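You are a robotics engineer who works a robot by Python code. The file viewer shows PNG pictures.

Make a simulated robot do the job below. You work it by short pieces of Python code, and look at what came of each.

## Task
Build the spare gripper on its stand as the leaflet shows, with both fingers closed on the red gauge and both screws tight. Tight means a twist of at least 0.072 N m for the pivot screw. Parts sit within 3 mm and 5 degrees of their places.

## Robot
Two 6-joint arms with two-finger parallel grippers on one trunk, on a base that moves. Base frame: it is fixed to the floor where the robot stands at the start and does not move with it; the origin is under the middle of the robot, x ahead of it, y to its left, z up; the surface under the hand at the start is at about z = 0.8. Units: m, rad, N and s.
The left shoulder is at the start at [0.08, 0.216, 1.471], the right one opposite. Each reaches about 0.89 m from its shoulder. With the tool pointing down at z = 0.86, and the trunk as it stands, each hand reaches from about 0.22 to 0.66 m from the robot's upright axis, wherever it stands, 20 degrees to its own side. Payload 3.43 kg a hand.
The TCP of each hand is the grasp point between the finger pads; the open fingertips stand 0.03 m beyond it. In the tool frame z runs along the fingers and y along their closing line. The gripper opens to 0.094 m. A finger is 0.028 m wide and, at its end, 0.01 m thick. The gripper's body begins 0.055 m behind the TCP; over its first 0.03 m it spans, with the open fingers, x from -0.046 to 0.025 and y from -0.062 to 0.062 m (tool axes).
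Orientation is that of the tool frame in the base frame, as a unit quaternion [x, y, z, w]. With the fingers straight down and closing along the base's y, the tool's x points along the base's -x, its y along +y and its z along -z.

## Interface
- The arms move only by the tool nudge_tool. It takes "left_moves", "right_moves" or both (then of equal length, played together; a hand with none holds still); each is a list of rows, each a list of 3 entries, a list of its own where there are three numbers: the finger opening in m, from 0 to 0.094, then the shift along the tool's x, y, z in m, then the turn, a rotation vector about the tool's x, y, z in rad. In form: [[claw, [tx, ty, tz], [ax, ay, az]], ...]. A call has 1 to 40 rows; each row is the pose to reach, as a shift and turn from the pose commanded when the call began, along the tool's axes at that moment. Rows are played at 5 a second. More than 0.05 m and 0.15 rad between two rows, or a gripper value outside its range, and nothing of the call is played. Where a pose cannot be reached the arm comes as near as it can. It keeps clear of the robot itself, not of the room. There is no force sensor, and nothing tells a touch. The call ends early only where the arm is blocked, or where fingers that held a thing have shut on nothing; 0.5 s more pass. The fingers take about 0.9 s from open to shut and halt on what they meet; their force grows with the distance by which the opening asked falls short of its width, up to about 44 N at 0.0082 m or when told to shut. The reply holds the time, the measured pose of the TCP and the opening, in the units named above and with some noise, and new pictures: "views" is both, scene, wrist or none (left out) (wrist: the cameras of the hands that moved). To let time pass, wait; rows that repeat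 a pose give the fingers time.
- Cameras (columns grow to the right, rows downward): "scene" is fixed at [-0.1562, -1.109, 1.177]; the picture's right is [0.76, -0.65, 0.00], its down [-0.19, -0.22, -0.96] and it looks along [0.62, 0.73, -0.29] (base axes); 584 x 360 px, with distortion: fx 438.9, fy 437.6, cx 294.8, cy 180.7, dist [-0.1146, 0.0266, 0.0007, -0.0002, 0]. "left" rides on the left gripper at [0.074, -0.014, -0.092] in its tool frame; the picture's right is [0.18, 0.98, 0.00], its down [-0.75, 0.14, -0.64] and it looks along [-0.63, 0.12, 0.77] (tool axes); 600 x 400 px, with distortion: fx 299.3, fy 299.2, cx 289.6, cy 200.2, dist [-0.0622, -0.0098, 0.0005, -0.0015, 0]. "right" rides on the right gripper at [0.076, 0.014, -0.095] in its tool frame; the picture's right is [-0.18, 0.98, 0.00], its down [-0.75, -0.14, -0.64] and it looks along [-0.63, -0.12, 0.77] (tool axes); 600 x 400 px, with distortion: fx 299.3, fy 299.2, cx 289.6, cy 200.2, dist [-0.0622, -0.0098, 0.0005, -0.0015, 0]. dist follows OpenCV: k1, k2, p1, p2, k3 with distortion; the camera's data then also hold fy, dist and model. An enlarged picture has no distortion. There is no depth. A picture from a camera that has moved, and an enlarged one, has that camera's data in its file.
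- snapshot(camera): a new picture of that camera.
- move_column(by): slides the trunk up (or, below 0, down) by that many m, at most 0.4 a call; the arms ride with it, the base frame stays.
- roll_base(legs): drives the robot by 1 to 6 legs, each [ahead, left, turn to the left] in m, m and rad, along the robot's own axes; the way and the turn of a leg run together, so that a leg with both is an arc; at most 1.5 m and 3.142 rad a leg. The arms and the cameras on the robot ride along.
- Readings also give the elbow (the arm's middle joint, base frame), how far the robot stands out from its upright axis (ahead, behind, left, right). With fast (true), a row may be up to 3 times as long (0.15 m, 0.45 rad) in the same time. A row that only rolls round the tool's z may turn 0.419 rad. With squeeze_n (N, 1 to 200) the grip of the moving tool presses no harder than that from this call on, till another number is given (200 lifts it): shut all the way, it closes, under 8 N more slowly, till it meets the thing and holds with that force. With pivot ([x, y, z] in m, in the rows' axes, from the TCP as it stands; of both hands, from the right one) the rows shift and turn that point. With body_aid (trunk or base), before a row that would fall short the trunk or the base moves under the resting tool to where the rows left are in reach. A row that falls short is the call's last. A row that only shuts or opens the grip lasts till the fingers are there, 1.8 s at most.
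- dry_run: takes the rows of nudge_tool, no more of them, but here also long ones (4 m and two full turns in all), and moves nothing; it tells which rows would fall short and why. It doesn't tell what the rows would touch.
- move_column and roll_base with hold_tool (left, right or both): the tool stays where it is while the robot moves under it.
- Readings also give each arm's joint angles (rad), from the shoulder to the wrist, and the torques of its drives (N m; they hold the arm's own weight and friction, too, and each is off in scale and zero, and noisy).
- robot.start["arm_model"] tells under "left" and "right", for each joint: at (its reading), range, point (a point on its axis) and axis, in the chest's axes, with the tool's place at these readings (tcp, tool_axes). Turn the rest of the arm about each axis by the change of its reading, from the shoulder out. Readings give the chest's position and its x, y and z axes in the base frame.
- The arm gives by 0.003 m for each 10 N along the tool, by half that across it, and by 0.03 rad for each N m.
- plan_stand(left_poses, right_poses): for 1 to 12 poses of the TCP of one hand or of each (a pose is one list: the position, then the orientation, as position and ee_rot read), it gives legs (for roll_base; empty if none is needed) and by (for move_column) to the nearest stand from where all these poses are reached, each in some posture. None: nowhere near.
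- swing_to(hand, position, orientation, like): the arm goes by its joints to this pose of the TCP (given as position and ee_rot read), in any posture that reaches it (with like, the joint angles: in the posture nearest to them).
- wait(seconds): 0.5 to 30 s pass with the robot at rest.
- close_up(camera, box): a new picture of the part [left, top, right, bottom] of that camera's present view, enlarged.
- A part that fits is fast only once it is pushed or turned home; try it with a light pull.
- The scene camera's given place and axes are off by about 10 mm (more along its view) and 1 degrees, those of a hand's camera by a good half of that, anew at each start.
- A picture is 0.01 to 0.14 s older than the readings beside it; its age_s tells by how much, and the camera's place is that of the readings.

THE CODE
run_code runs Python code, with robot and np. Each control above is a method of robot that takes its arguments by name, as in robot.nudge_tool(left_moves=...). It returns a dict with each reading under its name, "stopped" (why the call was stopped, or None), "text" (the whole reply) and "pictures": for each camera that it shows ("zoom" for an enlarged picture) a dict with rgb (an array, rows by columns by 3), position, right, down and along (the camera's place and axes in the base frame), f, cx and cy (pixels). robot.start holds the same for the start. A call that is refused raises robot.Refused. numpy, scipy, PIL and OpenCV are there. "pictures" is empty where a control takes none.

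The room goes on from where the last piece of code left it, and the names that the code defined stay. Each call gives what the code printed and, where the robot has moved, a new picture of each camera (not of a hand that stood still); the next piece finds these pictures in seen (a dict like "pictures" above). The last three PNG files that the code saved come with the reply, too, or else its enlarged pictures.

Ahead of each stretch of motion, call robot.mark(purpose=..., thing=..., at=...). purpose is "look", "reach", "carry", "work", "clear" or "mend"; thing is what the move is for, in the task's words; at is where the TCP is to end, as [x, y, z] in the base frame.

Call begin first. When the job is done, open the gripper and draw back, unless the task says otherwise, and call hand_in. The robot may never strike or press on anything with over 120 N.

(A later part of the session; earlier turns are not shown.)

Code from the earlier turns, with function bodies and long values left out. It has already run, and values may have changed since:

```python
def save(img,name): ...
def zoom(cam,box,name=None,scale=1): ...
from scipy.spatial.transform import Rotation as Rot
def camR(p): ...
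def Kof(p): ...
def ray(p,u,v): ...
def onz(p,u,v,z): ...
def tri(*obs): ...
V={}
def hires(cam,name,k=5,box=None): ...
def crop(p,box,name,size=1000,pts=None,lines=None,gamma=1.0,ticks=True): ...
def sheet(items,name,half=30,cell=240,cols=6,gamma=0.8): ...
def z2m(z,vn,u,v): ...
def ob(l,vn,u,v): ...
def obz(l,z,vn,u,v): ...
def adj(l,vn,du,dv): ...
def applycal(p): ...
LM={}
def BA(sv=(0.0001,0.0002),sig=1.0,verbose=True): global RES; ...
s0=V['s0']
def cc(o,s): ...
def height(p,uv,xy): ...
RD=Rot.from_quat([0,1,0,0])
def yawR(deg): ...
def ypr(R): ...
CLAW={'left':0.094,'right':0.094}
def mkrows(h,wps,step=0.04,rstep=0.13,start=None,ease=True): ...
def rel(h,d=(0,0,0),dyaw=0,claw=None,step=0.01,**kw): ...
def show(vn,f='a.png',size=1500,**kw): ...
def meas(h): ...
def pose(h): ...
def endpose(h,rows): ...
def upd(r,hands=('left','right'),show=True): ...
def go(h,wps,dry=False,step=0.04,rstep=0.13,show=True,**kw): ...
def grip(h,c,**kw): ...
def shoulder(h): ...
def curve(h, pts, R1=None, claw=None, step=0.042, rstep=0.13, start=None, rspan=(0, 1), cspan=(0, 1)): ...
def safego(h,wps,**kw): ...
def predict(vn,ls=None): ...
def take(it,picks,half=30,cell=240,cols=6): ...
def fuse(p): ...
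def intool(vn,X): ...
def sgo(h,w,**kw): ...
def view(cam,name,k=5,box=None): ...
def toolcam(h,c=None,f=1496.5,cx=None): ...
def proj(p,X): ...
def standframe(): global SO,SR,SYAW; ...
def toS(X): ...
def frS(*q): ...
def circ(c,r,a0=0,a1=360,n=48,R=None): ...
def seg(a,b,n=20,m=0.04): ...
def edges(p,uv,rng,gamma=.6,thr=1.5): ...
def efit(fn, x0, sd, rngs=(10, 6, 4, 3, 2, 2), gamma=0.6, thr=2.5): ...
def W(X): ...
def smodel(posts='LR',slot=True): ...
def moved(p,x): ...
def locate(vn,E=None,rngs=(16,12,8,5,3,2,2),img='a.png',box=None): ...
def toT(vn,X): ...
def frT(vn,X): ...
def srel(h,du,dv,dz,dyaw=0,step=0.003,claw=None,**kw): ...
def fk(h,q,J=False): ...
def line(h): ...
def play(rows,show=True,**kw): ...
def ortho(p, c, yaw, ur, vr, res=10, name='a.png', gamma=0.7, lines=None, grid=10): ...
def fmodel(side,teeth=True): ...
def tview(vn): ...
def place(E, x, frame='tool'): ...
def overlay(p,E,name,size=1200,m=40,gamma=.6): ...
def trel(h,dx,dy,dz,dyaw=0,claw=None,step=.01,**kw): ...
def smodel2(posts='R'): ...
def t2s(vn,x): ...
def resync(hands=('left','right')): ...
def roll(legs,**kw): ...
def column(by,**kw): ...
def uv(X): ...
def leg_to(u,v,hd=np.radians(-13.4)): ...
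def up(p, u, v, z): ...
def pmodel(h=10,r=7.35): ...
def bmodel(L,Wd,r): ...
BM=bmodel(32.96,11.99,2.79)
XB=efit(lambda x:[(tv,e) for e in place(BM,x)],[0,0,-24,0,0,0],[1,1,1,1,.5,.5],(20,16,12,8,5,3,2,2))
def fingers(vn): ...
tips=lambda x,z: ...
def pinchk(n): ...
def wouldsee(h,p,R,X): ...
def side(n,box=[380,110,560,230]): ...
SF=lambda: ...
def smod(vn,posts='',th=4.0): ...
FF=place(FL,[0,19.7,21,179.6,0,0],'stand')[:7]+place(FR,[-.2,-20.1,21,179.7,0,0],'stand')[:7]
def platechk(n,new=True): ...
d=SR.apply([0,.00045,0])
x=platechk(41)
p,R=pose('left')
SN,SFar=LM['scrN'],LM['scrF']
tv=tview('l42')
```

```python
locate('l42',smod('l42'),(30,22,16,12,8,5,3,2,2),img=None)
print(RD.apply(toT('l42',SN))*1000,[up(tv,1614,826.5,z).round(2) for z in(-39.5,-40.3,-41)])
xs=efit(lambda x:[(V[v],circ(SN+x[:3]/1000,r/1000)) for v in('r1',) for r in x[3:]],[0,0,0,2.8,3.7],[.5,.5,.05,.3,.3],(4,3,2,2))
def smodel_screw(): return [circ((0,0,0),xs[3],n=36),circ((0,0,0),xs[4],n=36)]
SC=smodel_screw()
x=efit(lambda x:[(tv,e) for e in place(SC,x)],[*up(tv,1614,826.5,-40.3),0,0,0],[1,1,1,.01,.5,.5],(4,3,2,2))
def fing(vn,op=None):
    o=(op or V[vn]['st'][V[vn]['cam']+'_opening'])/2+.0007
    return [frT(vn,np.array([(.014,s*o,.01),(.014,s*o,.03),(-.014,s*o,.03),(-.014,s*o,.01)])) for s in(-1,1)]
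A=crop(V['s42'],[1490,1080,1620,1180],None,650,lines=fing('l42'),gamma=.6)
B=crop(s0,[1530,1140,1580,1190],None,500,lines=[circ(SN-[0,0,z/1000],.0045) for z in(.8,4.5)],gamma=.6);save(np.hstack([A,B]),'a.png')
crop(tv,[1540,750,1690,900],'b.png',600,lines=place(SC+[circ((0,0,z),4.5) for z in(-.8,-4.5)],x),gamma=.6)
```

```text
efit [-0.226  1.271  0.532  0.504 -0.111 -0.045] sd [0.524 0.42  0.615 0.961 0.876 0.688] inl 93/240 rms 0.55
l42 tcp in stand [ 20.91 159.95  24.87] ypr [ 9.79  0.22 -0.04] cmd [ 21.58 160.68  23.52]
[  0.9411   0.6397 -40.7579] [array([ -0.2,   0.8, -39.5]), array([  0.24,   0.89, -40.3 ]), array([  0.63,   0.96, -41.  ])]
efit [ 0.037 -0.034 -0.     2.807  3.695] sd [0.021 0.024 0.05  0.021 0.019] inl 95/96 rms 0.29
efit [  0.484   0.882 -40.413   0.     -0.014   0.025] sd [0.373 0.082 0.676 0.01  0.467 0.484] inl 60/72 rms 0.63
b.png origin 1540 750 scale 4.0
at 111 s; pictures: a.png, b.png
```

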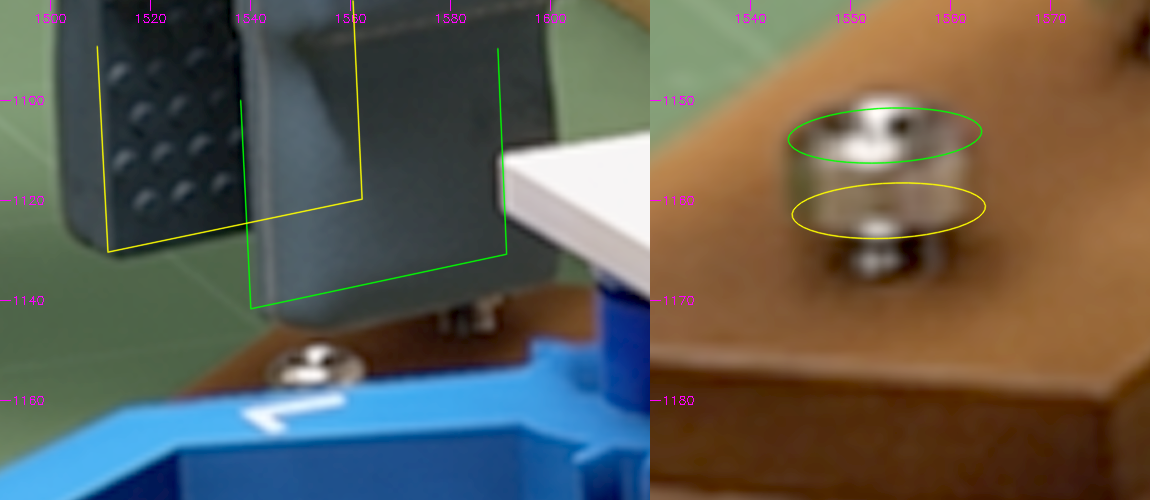

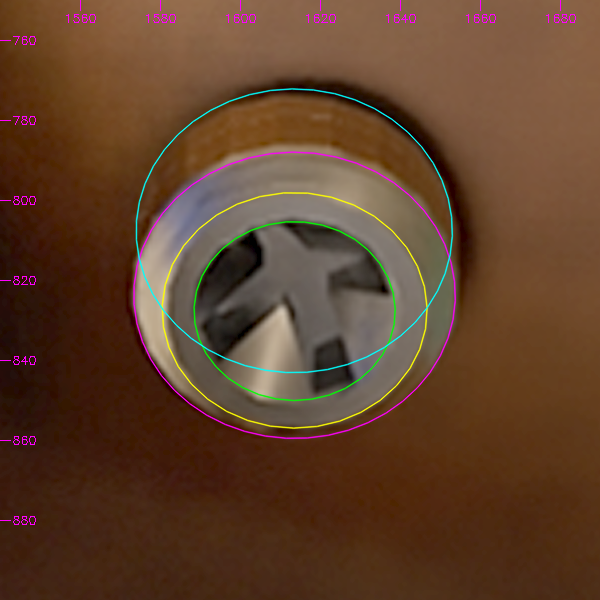

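```python
trel('left',.3,.6,-14.7,0,0.017,step=.006)
view('left','l43',5,[0,0,380,230]);tv=tview('l43');view('scene','s43',6,[190,150,287,210])
locate('l43',smod('l43'),(30,22,16,12,8,5,3,2,2),img=None);g=RD.apply(toT('l43',SN))*1000;print(g)
x=efit(lambda x:[(tv,e) for e in place(SC,x)],[*g,0,0,0],[1,1,.3,.01,.3,.3],(12,8,6,4,3,2,2))
A=crop(V['s43'],[1490,1090,1620,1190],None,650,lines=fing('l43'),gamma=.6)
B=crop(tv,[1490,780,1730,1020],None,500,lines=place(SC,x),gamma=.5);save(np.hstack([A,B]),'a.png')
```

```text
t 112.3 left cmd [ 0.4727 -0.0717  0.8473] err mm [ 0.9 -1.7  0.9] ypr [0.11 0.23 0.11] open 0.0167 
   q [-0.447, 0.202, 0.0, 1.484, 0.002, -1.689, 0.689] tq [-0.26, 11.74, -0.56, 5.4, 0.05, -0.01, -0.11] chest 1.4015
l43 cam in cmd tool [ 0.0731 -0.0177 -0.0938] [-0.5809 -0.4766  1.3237]
efit [-0.835  0.479  0.825  0.303 -0.141 -0.247] sd [0.538 0.444 0.565 0.97  0.853 0.71 ] inl 85/240 rms 0.60
l43 tcp in stand [ 21.9  160.13  10.81] ypr [9.79 0.15 0.15] cmd [ 21.77 161.33   8.82]
[ -0.157    0.5328 -26.7012]
efit [ -0.231   1.004 -26.701  -0.      0.     -0.008] sd [0.167 0.042 0.276 0.01  0.285 0.294] inl 67/72 rms 0.52
at 112 s; pictures: scene, left, a.png
```

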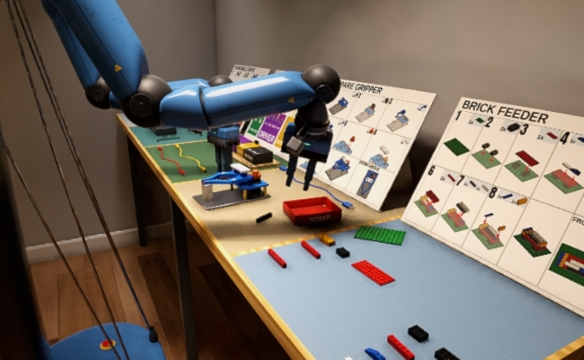

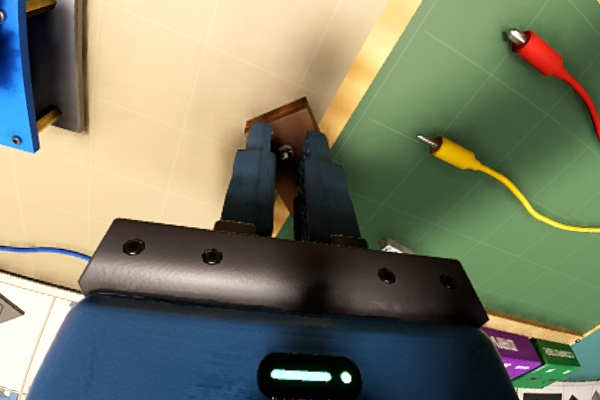

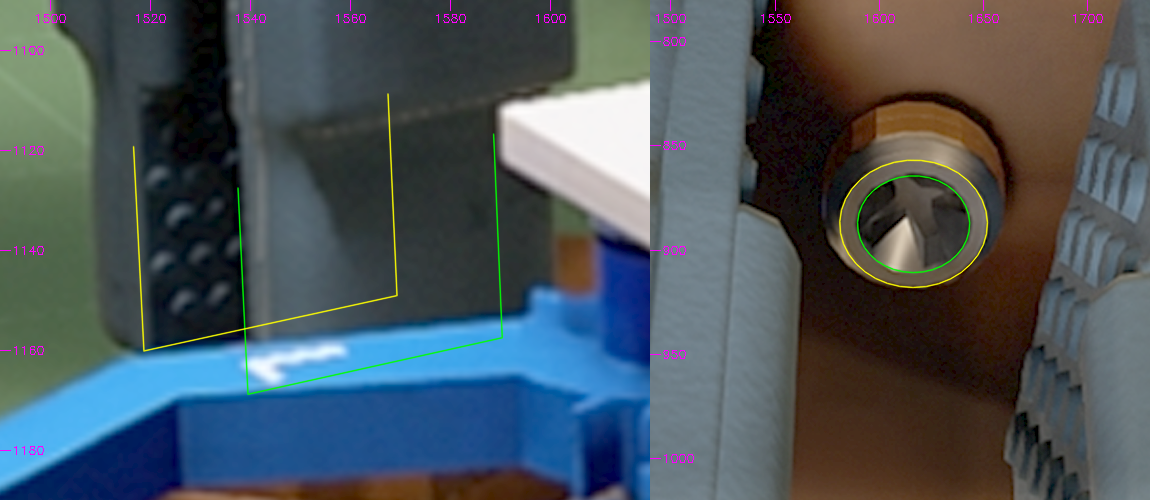

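```python
p,R=pose('left')
go('left',[(p+[-.0001,.0008,-.0014],None,0.017),(None,None,0.0)],squeeze_n=15)
view('left','l44',5,[0,0,380,230]);tv=tview('l44')
locate('l44',smod('l44'),(30,22,16,12,8,5,3,2,2),img=None);g=RD.apply(toT('l44',SN))*1000;print(g)
x=efit(lambda x:[(tv,e) for e in place(SC,x)],[g[0],0,g[2],0,0,0],[1,1,.3,.01,.3,.3],(12,8,6,4,3,2,2))
crop(tv,[1490,780,1730,1020],'a.png',600,lines=place(SC,x),gamma=.5)
```

```text
t 113.4 left cmd [ 0.4726 -0.0709  0.8459] err mm [-0.7 -1.4 -0.8] ypr [0.11 0.23 0.11] open 0.0079 
   q [-0.447, 0.199, 0.0, 1.482, 0.002, -1.684, 0.689] tq [-0.14, 11.97, -0.81, 4.72, 0.02, 0.02, -0.04] chest 1.4015
l44 cam in cmd tool [ 0.0742 -0.0153 -0.0919] [-0.5794 -0.478   1.3243]
efit [-0.111 -0.525  0.888 -0.02   0.096  0.128] sd [0.599 0.488 0.628 0.98  0.832 0.687] inl 48/240 rms 0.23
l44 tcp in stand [ 21.17 160.55   7.99] ypr [9.75 0.16 0.04] cmd [ 21.54 162.1    7.42]
[  0.4877   0.0477 -23.8743]
efit [  0.487  -0.055 -23.904   0.      0.038  -0.001] sd [0.177 0.048 0.284 0.01  0.291 0.295] inl 44/72 rms 0.54
a.png origin 1490 780 scale 2.5
at 113 s; pictures: scene, left, a.png
```

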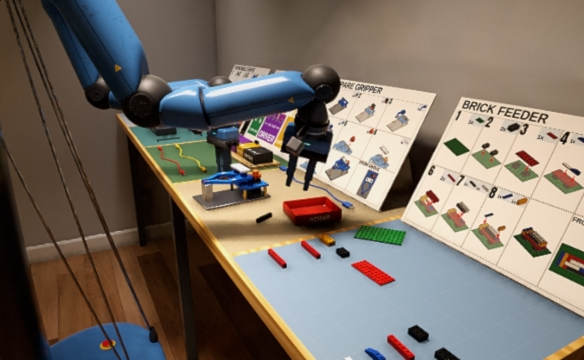

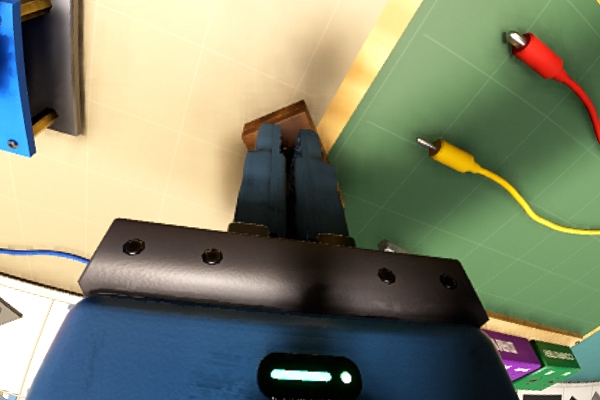

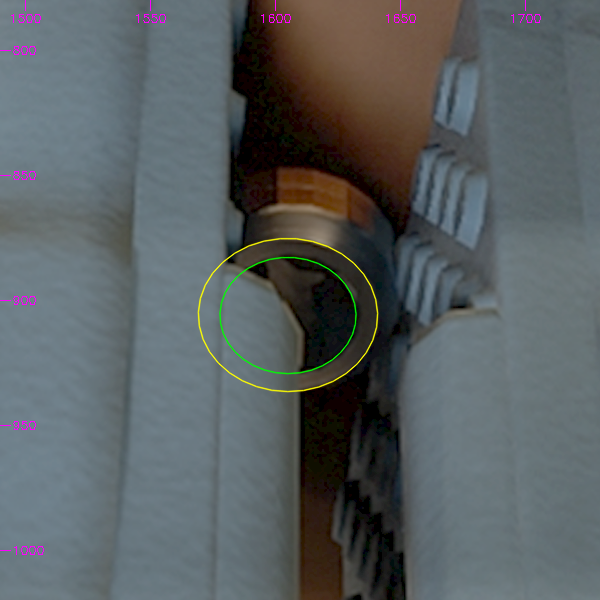

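```python
robot.mark(purpose='carry',thing='screw',at=frS(0,19.6,74).tolist())
p,R=pose('left');p1=p+[0,0,.012]
w=[(p1,None,None,.004)]+curve('left',[p+[0,0,.088],frS(3,30,101),frS(0,19.6,97),frS(0,19.6,85)],yawR(110),start=(p1,R),rspan=(.05,.92))
sgo('left',w)
view('left','l45');view('right','r45',6,[380,60,590,230]);view('scene','s45',6,[190,130,290,220])
PL=place(BM,[0,-.3,40,-89.9,0,0],'stand')
def loc(vn): locate(vn,smod(vn)+FF+PL[:4],(26,22,16,12,8,5,3,2,2),img=None)
loc('l45');loc('r45')
show('l45','a.png',1300,gamma=.7);crop(V['s45'],[1560,1020,1720,1160],'b.png',800,gamma=.6,lines=fing('l45'));crop(V['r45'],[3050,1180,3400,1500],'c.png',900,gamma=.6,lines=fing('l45'))
```

```text
t 118.2 left cmd [ 0.4275 -0.2078  0.9235] err mm [-0.5 -2.3  1.1] ypr [109.95   0.09   0.07] open 0.0079 
   q [-0.723, 0.421, 0.0, 1.403, -0.002, -1.826, 2.883] tq [-0.15, 15.27, -0.49, 5.37, 0.12, 0.1, -0.14] chest 1.4015
l45 cam in cmd tool [ 0.0763 -0.0121 -0.0913] [-0.5822 -0.483   1.3232]
r45 cam in cmd tool [ 0.0788  0.013  -0.0956] [-0.5082 -0.6113  1.6763]
efit [ 0.404  0.046  0.07   0.032  0.954 -0.088] sd [0.082 0.145 0.067 0.705 0.43  0.311] inl 364/576 rms 0.49
l45 tcp in stand [-0.18 17.52 85.47] ypr [119.71   0.1    0.14] cmd [ 0.  19.6 85. ]
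efit [-0.054 -1.    -0.742 -1.239  0.657 -0.225] sd [0.234 0.096 0.155 0.43  0.391 0.668] inl 404/616 rms 0.48
r45 tcp in stand [  44.72 -207.78   69.27] ypr [50.16 -3.42 19.8 ] cmd [  45. -205.   70.]
a.png origin 0 0 scale 0.387
b.png origin 1560 1020 scale 5.0
c.png origin 3050 1180 scale 2.5714
at 118 s; pictures: scene, left, a.png, b.png, c.png
```

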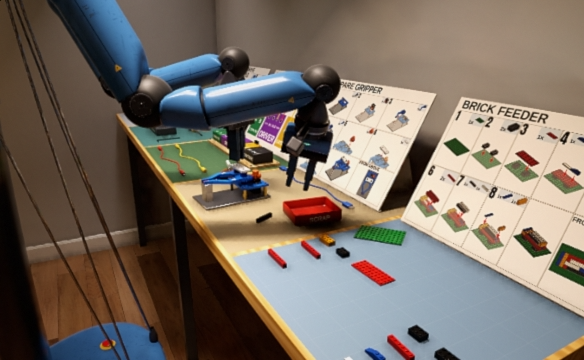

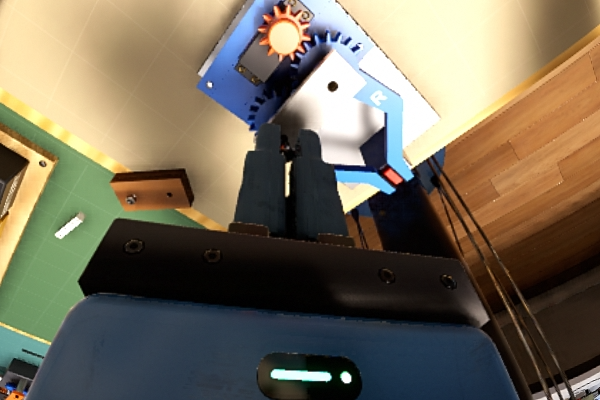

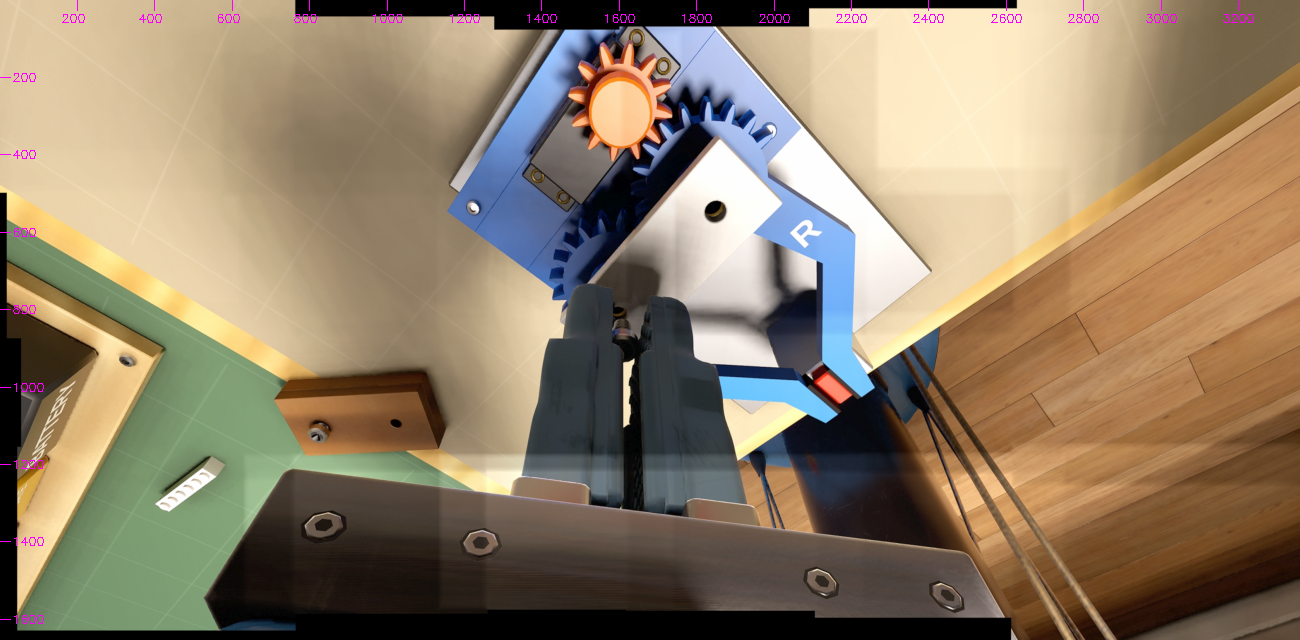

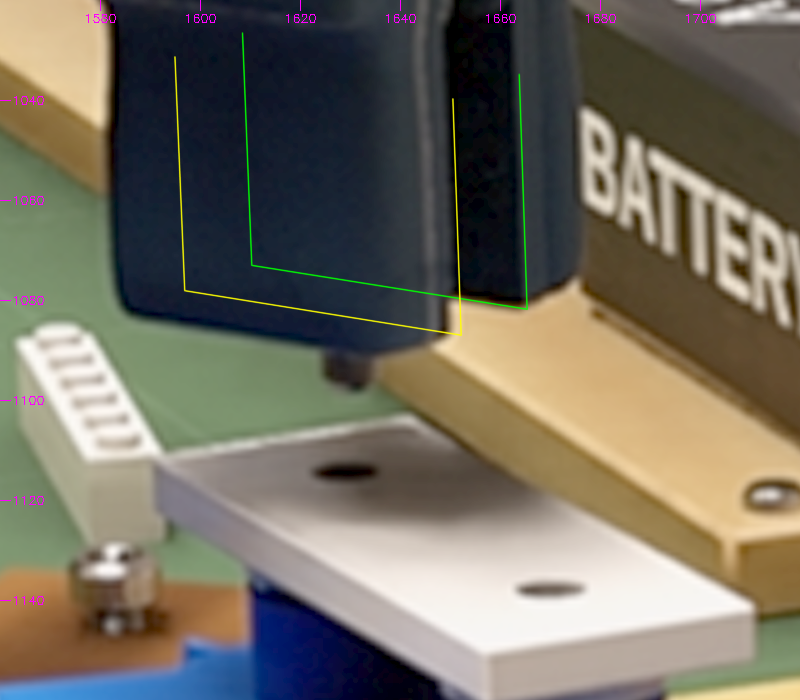

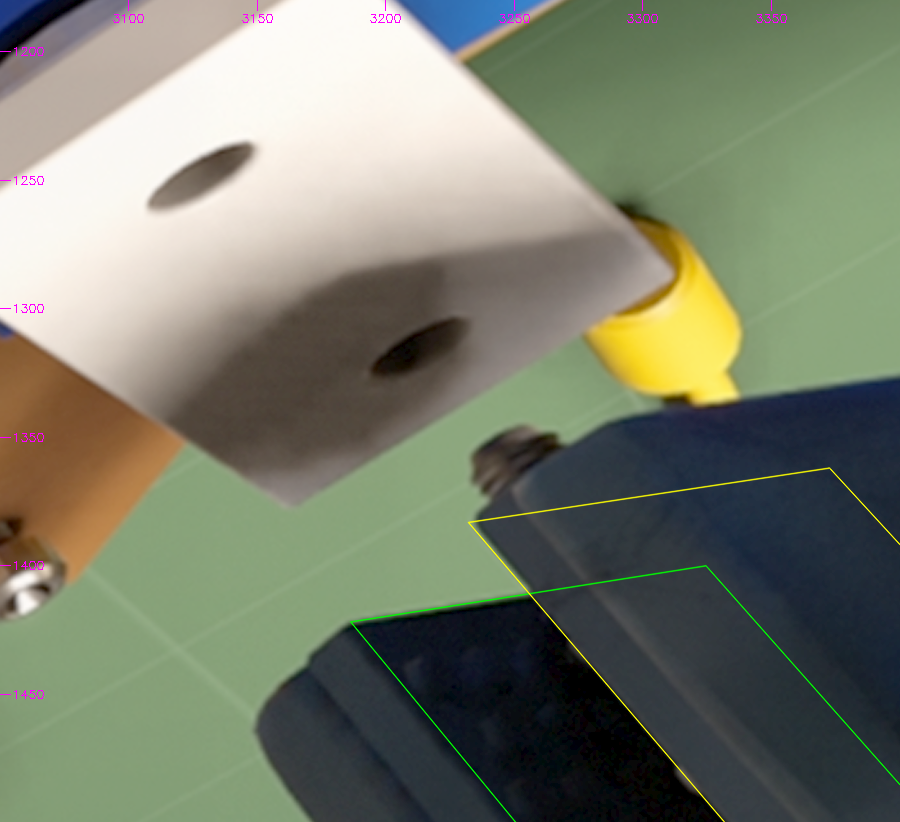

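```python
XS=np.array([0.5,-.05,-24,0,0,0.])
SCW=[circ((0,0,-4.5),4.5),circ((0,0,-13.7),2.45),circ((0,0,-14.5),1.7)]
def scrview(n,x,hole,ls='lrs'):
    E=place(SCW,x,'stand')+[W(circ((*hole,40),2.8))];ims=[]
    for c in ls:
        p=V['%s%d'%(c,n)];m=proj(p,W((*hole,43)))[0];h={'l':70,'r':80,'s':28}[c]
        ims.append(np.vstack([crop(p,[*(m.round()-h),*(m.round()+h)],None,400,lines=L,gamma=.5,ticks=False)[:398,:398] for L in(E,None)]))
    save(np.hstack(ims),'a.png')
xb=efit(lambda x:[(V[v],e) for v in('l45','r45','s45') for e in place(BM,x,'stand')],[0,-.3,40,-89.9,0,0],[1,1,1,1,.3,.3],(6,4,3,2,2))
HL=np.array([0,19.8]);HR=np.array([0,-20.2])
x=t2s('l45',XS);print(x);scrview(45,x,HL)
```

```text
efit [ -0.325  -0.187  39.965 -89.959  -0.119   0.421] sd [0.015 0.018 0.022 0.044 0.136 0.042] inl 428/564 rms 0.54
[ -0.433   18.0263  61.4708 119.7125   0.1201   0.1229]
at 118 s; pictures: a.png
```

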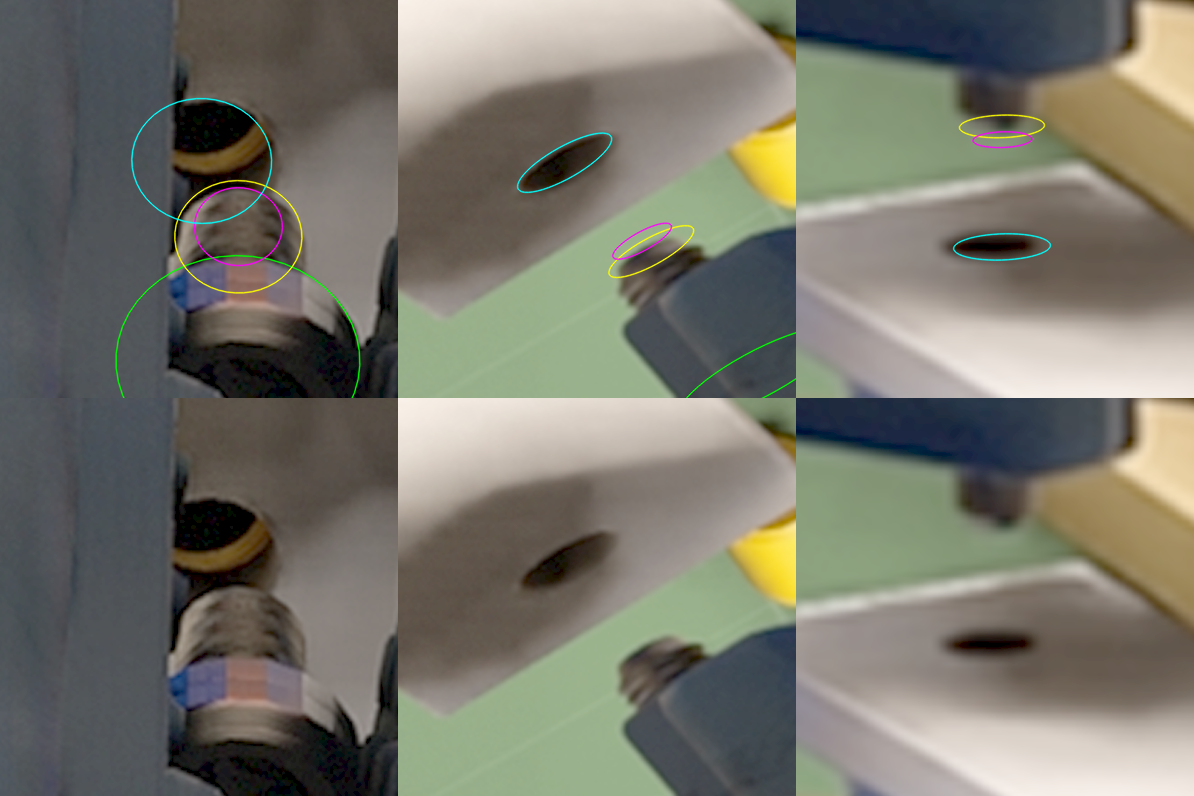

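```python
SCW=[circ((0,0,-4.5),4.5),circ((0,0,-12.6),2.45),circ((0,0,-13.4),1.6)]
PL=place(BM,[-.3,-.2,40,-89.95,0,0],'stand');HL=np.array([-.3,19.8]);HR=np.array([-.3,-20.2])
import io,contextlib
def quiet(f,*a,**k):
    with contextlib.redirect_stdout(io.StringIO()) as s: r=f(*a,**k)
    for l in s.getvalue().splitlines():
        if 'tcp in' in l or 'STOP' in l:print(l)
    return r
def scrchk(n,hole):
    quiet(view,'left','l%d'%n,5,[100,10,500,230]);quiet(view,'right','r%d'%n,6,[380,60,590,230]);view('scene','s%d'%n,6,[190,145,287,205])
    quiet(loc,'l%d'%n);quiet(loc,'r%d'%n);x=t2s('l%d'%n,XS);print('head top',x.round(2));scrview(n,x,hole);return x
srel('left',.2,1.5,-6.3)
x=scrchk(46,HL)
```

```text
t 119.4 left cmd [ 0.428  -0.2063  0.9172] err mm [-0.1 -2.4  0.1] ypr [109.95   0.09   0.07] open 0.0079 
   q [-0.721, 0.415, 0.0, 1.395, 0.0, -1.81, 2.882] tq [-0.43, 15.48, -0.7, 4.53, 0.01, 0.07, -0.04] chest 1.4015
l46 tcp in stand [-0.25 18.91 79.93] ypr [119.65  -0.04  -0.01] cmd [ 0.2 21.1 78.7]
r46 tcp in stand [  44.41 -207.12   68.82] ypr [50.13 -3.41 19.84] cmd [  45. -205.   70.]
head top [ -0.43  19.36  55.93 119.65  -0.04  -0.  ]
at 119 s; pictures: scene, left, a.png
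```

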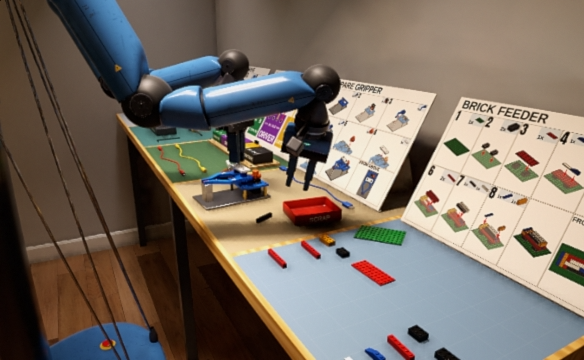

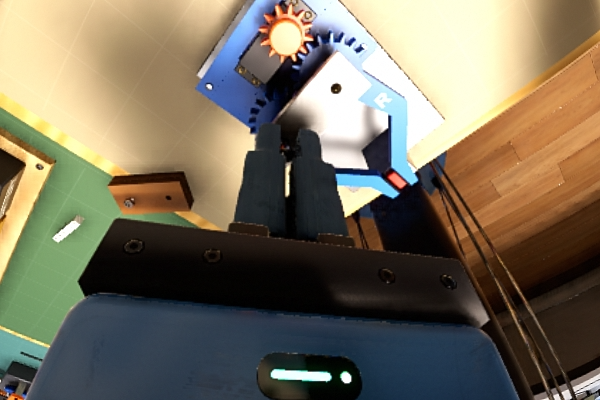

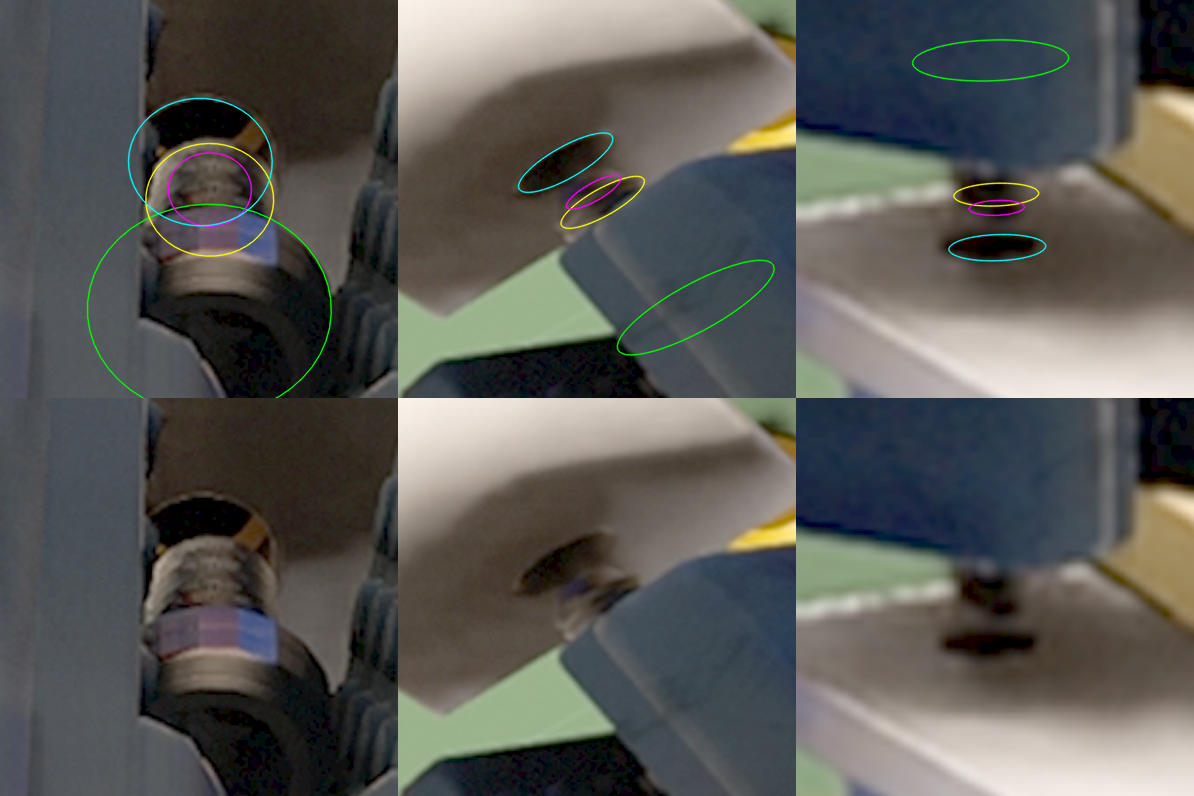

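```python
go('left',[(frS(.45,21.6,77.3),),(frS(.45,21.6,72.3),None,None,.0015)])
x=scrchk(47,HL)
```

```text
t 121.2 left cmd [ 0.4283 -0.2059  0.9108] err mm [-0.6 -2.8 -0.8] ypr [109.95   0.09   0.07] open 0.0079 
   q [-0.717, 0.412, 0.0, 1.375, 0.0, -1.789, 2.88] tq [-0.14, 15.73, -0.78, 4.82, -0.17, 0.09, 0.01] chest 1.4014
l47 tcp in stand [ 0.3  19.68 72.08] ypr [119.54   0.07   0.13] cmd [ 0.45 21.6  72.3 ]
r47 tcp in stand [  44.49 -207.16   68.4 ] ypr [50.07 -3.32 19.87] cmd [  45. -205.   70.]
head top [  0.06  20.19  48.08 119.54   0.09   0.12]
at 121 s; pictures: scene, left, a.png
```

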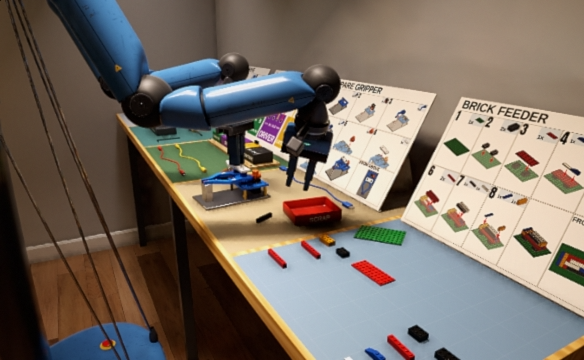

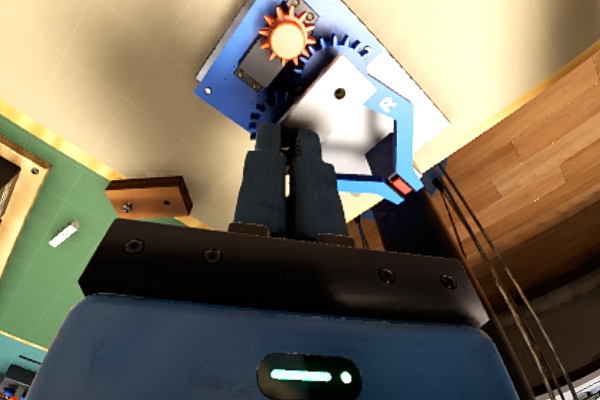

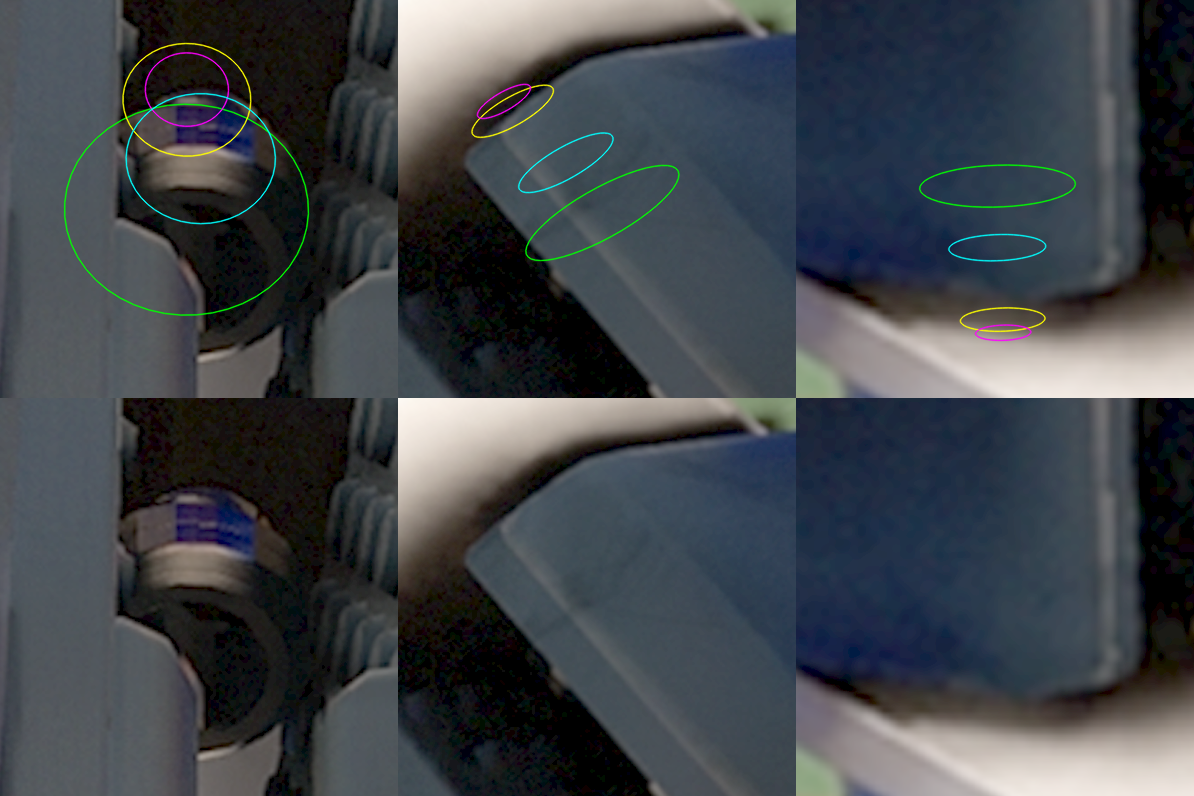

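```python
def twistrows(h,ang,dz=0,e=(0,0),claw=None,rs=0.4,dxy=(0,0)):
    n=int(np.ceil(abs(ang)/rs));c=np.array([-e[0],e[1],0])/1000;rows=[];d=pose(h)[1].inv().apply(SR.apply([dxy[0]/1000,dxy[1]/1000,dz/1000]))
    for t in np.arange(1,n+1)/n:
        rows.append([CLAW[h] if claw is None else claw,(c-Rot.from_rotvec([0,0,ang*t]).apply(c)+d*t).tolist(),[0,0,float(ang*t)]])
    return rows
rows=twistrows('left',5.75,-0.7,(.35,0))
rows=[[0.0,[0,0,.0009],[0,0,0]]]+[[c,[t[0],t[1],t[2]+.0009],a] for c,t,a in rows]
r=robot.dry_run(left_moves=rows);print(r['text'])
if 'every row is in reach' in r['text']:
    robot.mark(purpose='work',thing='screw',at=frS(0,20,71).tolist())
    play({'left':rows});x=scrchk(48,HL)
```

```text
every row is in reach
t 124.8 left cmd [ 0.4285 -0.2058  0.9092] err mm [-1.  -1.4 -0.7] ypr [140.63   0.03   0.25] open 0.0079 
   q [-0.719, 0.414, 0.0, 1.368, -0.003, -1.789, -2.869] tq [-0.31, 15.54, -0.43, 5.32, -0.16, 0.16, -0.04] chest 1.4015
l48 tcp in stand [ 0.47 19.47 71.51] ypr [150.12   0.03   0.44] cmd [ 0.58 21.73 70.7 ]
r48 tcp in stand [  44.23 -207.17   68.69] ypr [50.07 -3.36 19.85] cmd [  45. -205.   70.]
head top [  0.01  19.94  47.51 150.12   0.1    0.43]
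at 125 s; pictures: scene, left, a.png
```

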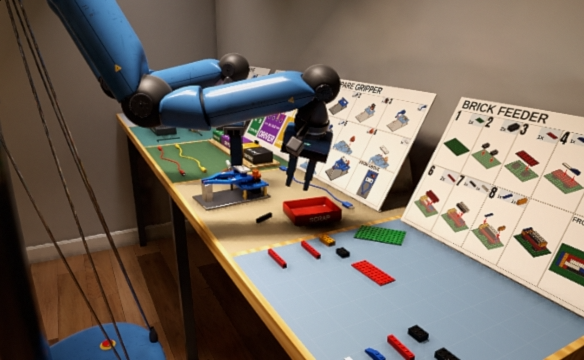

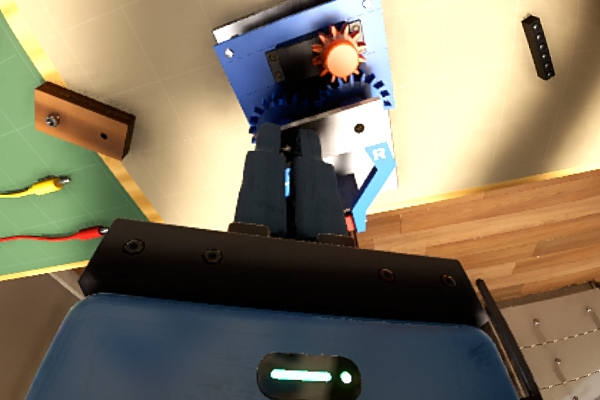

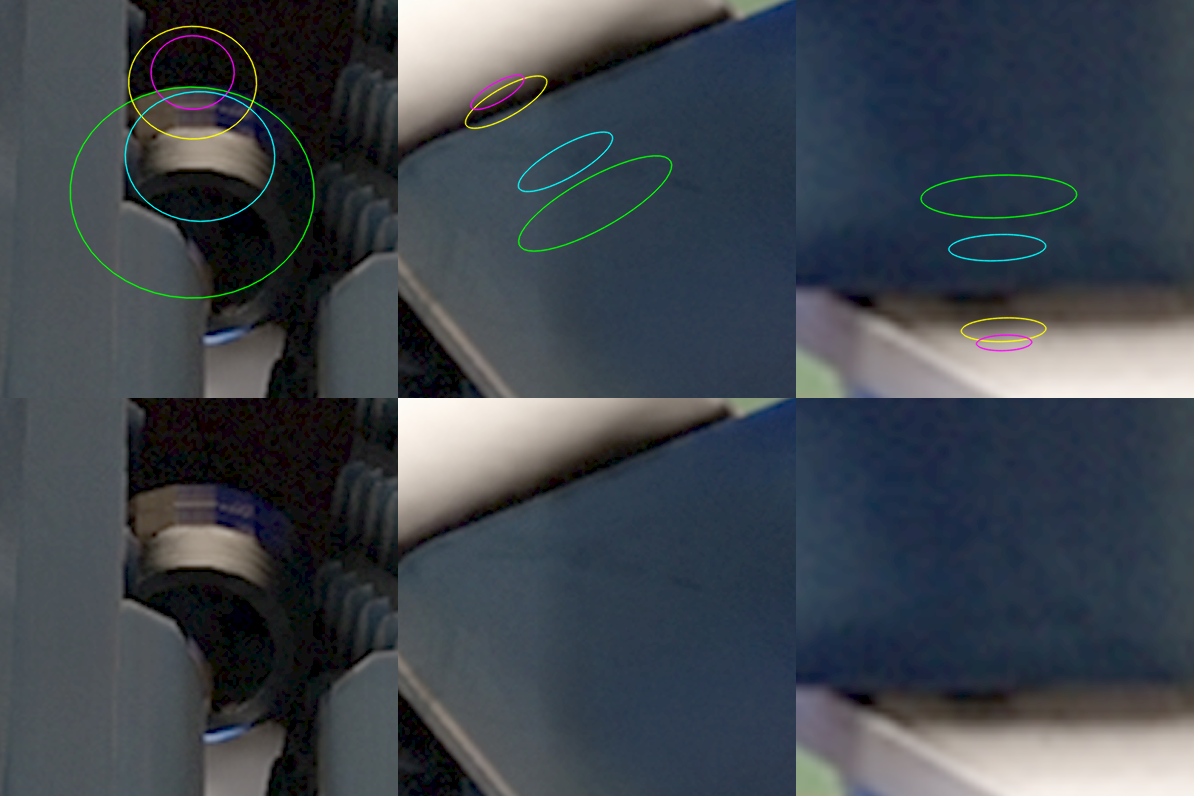

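```python
POST={'L':np.array([0,19.97]),'R':np.array([0,-19.97])}
def headchk(n,k,z0,img='a.png'):
    l,r='l%d'%n,'r%d'%n
    quiet(view,'left',l,5,[100,10,500,230]);quiet(loc,l)
    x=quiet(efit,lambda x:[(V[l],e) for e in place(SC,x,'stand')],[*POST[k],z0,0,0,0],[.15,.15,1,.01,.2,.2],(8,6,4,3,2,2),.45,1.5)
    e=RD.apply(toT(l,W(x[:3])))*1000;print('head top',x[:3].round(2),'in hand',e.round(2))
    m=proj(V[l],W(x[:3]))[0].round()
    A=crop(V[l],[*(m-80),*(m+80)],None,400,lines=place(SC,x,'stand'),gamma=.45,ticks=False)
    B=ortho(V[l],W(x[:3]),SYAW,(-5,5),(-5,5),40,None,.45,grid=100)
    save(np.hstack([A[:398],B[:398]]),img);return x,e
def windback(h,dz,ang=-5.75,dxy=(0,0),op=0.016):
    return play({h:[[op,[0,0,0],[0,0,0]]]+twistrows(h,ang,dz,claw=op,dxy=dxy)})
windback('left',2.6,dxy=(-.3,0))
x,e=headchk(49,'L',47.5)
```

```text
t 128.9 left cmd [ 0.4282 -0.2057  0.9118] err mm [ 0.3 -3.2  0.3] ypr [110.11   0.16  -0.03] open 0.0162 
   q [-0.717, 0.414, 0.0, 1.379, 0.002, -1.794, 2.88] tq [-0.49, 15.29, -0.4, 4.95, -0.02, 0.08, -0.02] chest 1.4015
l49 tcp in stand [ 0.34 19.42 73.95] ypr [119.53   0.22   0.02] cmd [ 0.28 21.73 73.3 ]
head top [ 0.07 20.02 47.32] in hand [  0.61  -0.15 -26.63]
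at 129 s; pictures: scene, left, a.png
```

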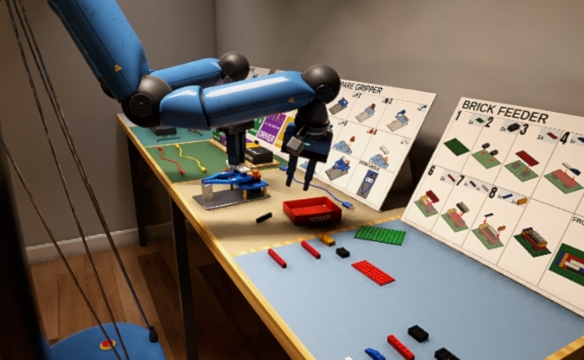

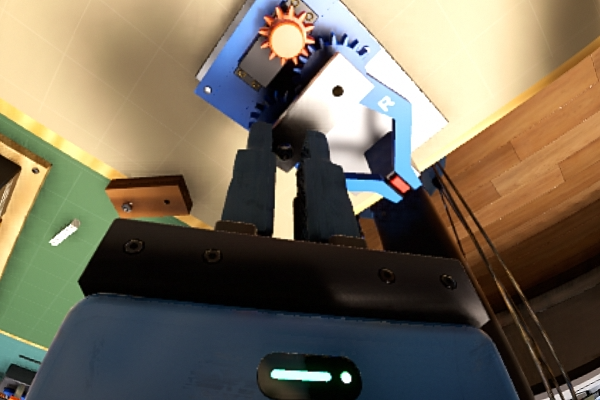

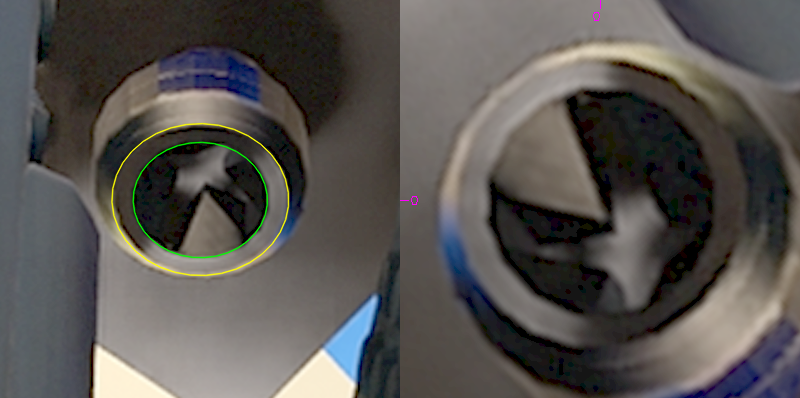

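```python
def stroke(h,e,sq=15,ang=5.75,dz=-.73,pre=0):
    grip(h,0.0,squeeze_n=sq) if not pre else play({h:[[CLAW[h],[0,0,pre/1000],[0,0,0]],[0.0,[0,0,pre/1000],[0,0,0]]]},squeeze_n=sq)
    return play({h:twistrows(h,ang,dz,(e,0))})
stroke('left',.4,pre=.5)
windback('left',0,dxy=(-.2,0))
x,e=headchk(50,'L',46.6)
```

```text
t 130.1 left cmd [ 0.4282 -0.2057  0.9113] err mm [ 0.  -3.5  0. ] ypr [110.04   0.09   0.07] open 0.008 
   q [-0.717, 0.412, 0.0, 1.377, 0.002, -1.791, 2.88] tq [-0.37, 13.35, -0.48, 4.62, 0.19, -0.25, -0.04] chest 1.4015
t 133.6 left cmd [ 0.4283 -0.2056  0.9106] err mm [ 1.7 -2.   0.2] ypr [140.74  -0.08   0.22] open 0.0081 
   q [-0.719, 0.412, 0.0, 1.375, -0.005, -1.791, -2.871] tq [-0.28, 14.96, -0.42, 5.35, -0.04, -0.15, 0.09] chest 1.4001
t 137.5 left cmd [ 0.4281 -0.2056  0.9106] err mm [-0.5 -2.5 -0.8] ypr [109.95   0.06   0.32] open 0.0161 
   q [-0.721, 0.414, 0.0, 1.374, -0.003, -1.794, 2.88] tq [-0.19, 15.3, -0.91, 5.16, -0.11, 0.03, -0.02] chest 1.4001
l50 tcp in stand [-0.15 19.51 72.84] ypr [119.48   0.22   0.43] cmd [ 0.23 21.88 72.07]
head top [ 0.12 20.08 46.46] in hand [  0.14  -0.54 -26.38]
at 137 s; pictures: scene, a.png
```

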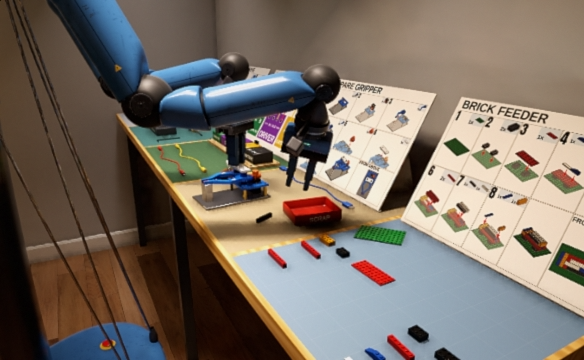

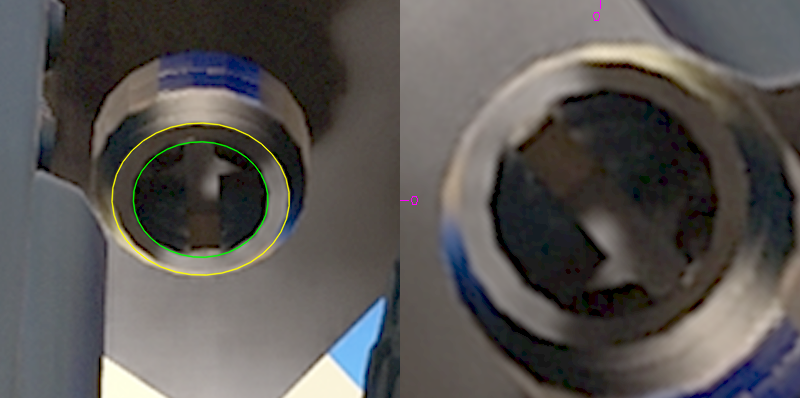

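```python
stroke('left',.2,dz=-.75)
windback('left',0,dxy=(0,.3))
x,e=headchk(51,'L',45.7,'b.png')
if 45.3<x[2]<46.1:
    stroke('left',float(np.clip(e[0],-.4,.4)),dz=-.7)
    windback('left',0)
    x,e=headchk(52,'L',44.95)
```

```text
t 138.6 left cmd [ 0.4281 -0.2056  0.9106] err mm [-0.3 -2.  -0.4] ypr [109.95   0.08   0.48] open 0.0084 
   q [-0.719, 0.415, 0.0, 1.374, -0.005, -1.796, 2.88] tq [-1.24, 14.83, -0.51, 4.96, 0.38, 0.15, -0.02] chest 1.402
t 142.2 left cmd [ 0.4282 -0.2055  0.9098] err mm [-0.3 -2.1 -0.4] ypr [140.23   0.25   0.33] open 0.0083 
   q [-0.717, 0.414, 0.0, 1.374, 0.0, -1.792, -2.876] tq [0.95, 14.22, -0.85, 4.59, -0.2, 0.17, -0.02] chest 1.402
t 146.3 left cmd [ 0.4283 -0.2052  0.9098] err mm [ 0.3 -1.5 -1.2] ypr [110.11  -0.04   0.25] open 0.0163 
   q [-0.716, 0.41, 0.0, 1.377, -0.002, -1.787, 2.878] tq [-0.63, 15.39, -0.73, 4.96, -0.05, -0.01, 0.0] chest 1.402
l51 tcp in stand [ 0.6  20.66 71.83] ypr [119.64  -0.06   0.09] cmd [ 0.3  22.25 71.32]
head top [ 0.02 20.03 46.12] in hand [ -0.3    0.86 -25.71]
at 146 s; pictures: scene, b.png
```

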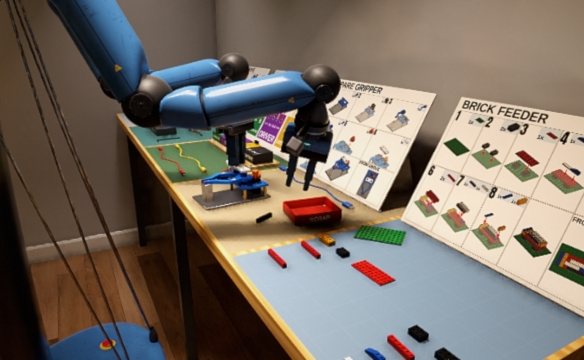

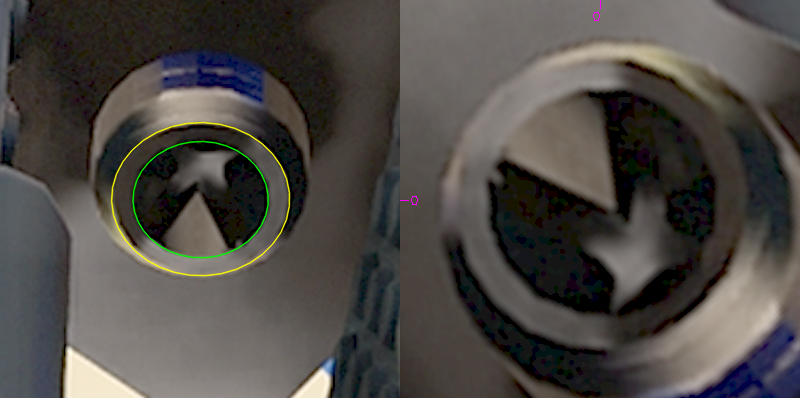

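```python
stroke('left',-.1,dz=-.6)
windback('left',0,dxy=(-.2,-.3))
x,e=headchk(52,'L',45.2)
```

```text
t 147.4 left cmd [ 0.4283 -0.2052  0.9098] err mm [ 0.4 -0.6  0.4] ypr [110.11   0.03   0.16] open 0.0084 
   q [-0.717, 0.41, 0.0, 1.377, 0.0, -1.789, 2.88] tq [0.55, 14.97, -0.55, 4.32, -0.37, 0.03, -0.08] chest 1.402
t 150.8 left cmd [ 0.4282 -0.2052  0.9092] err mm [-0.7 -2.2  1. ] ypr [140.48  -0.05   0.47] open 0.0084 
   q [-0.719, 0.414, 0.0, 1.372, -0.003, -1.791, -2.873] tq [-0.87, 15.62, -0.6, 4.32, -0.06, 0.17, -0.08] chest 1.4005
t 154.9 left cmd [ 0.428  -0.2055  0.9092] err mm [-0.5 -1.4  0.8] ypr [109.95   0.03   0.16] open 0.0164 
   q [-0.717, 0.408, 0.0, 1.377, -0.002, -1.789, 2.88] tq [-0.06, 15.29, -0.22, 4.85, 0.07, -0.01, -0.03] chest 1.4005
l52 tcp in stand [-0.23 20.37 71.68] ypr [119.56  -0.06   0.15] cmd [ 0.07 21.92 70.72]
head top [ 0.03 20.01 45.49] in hand [ -0.49   0.   -26.19]
at 155 s; pictures: scene, a.png
```

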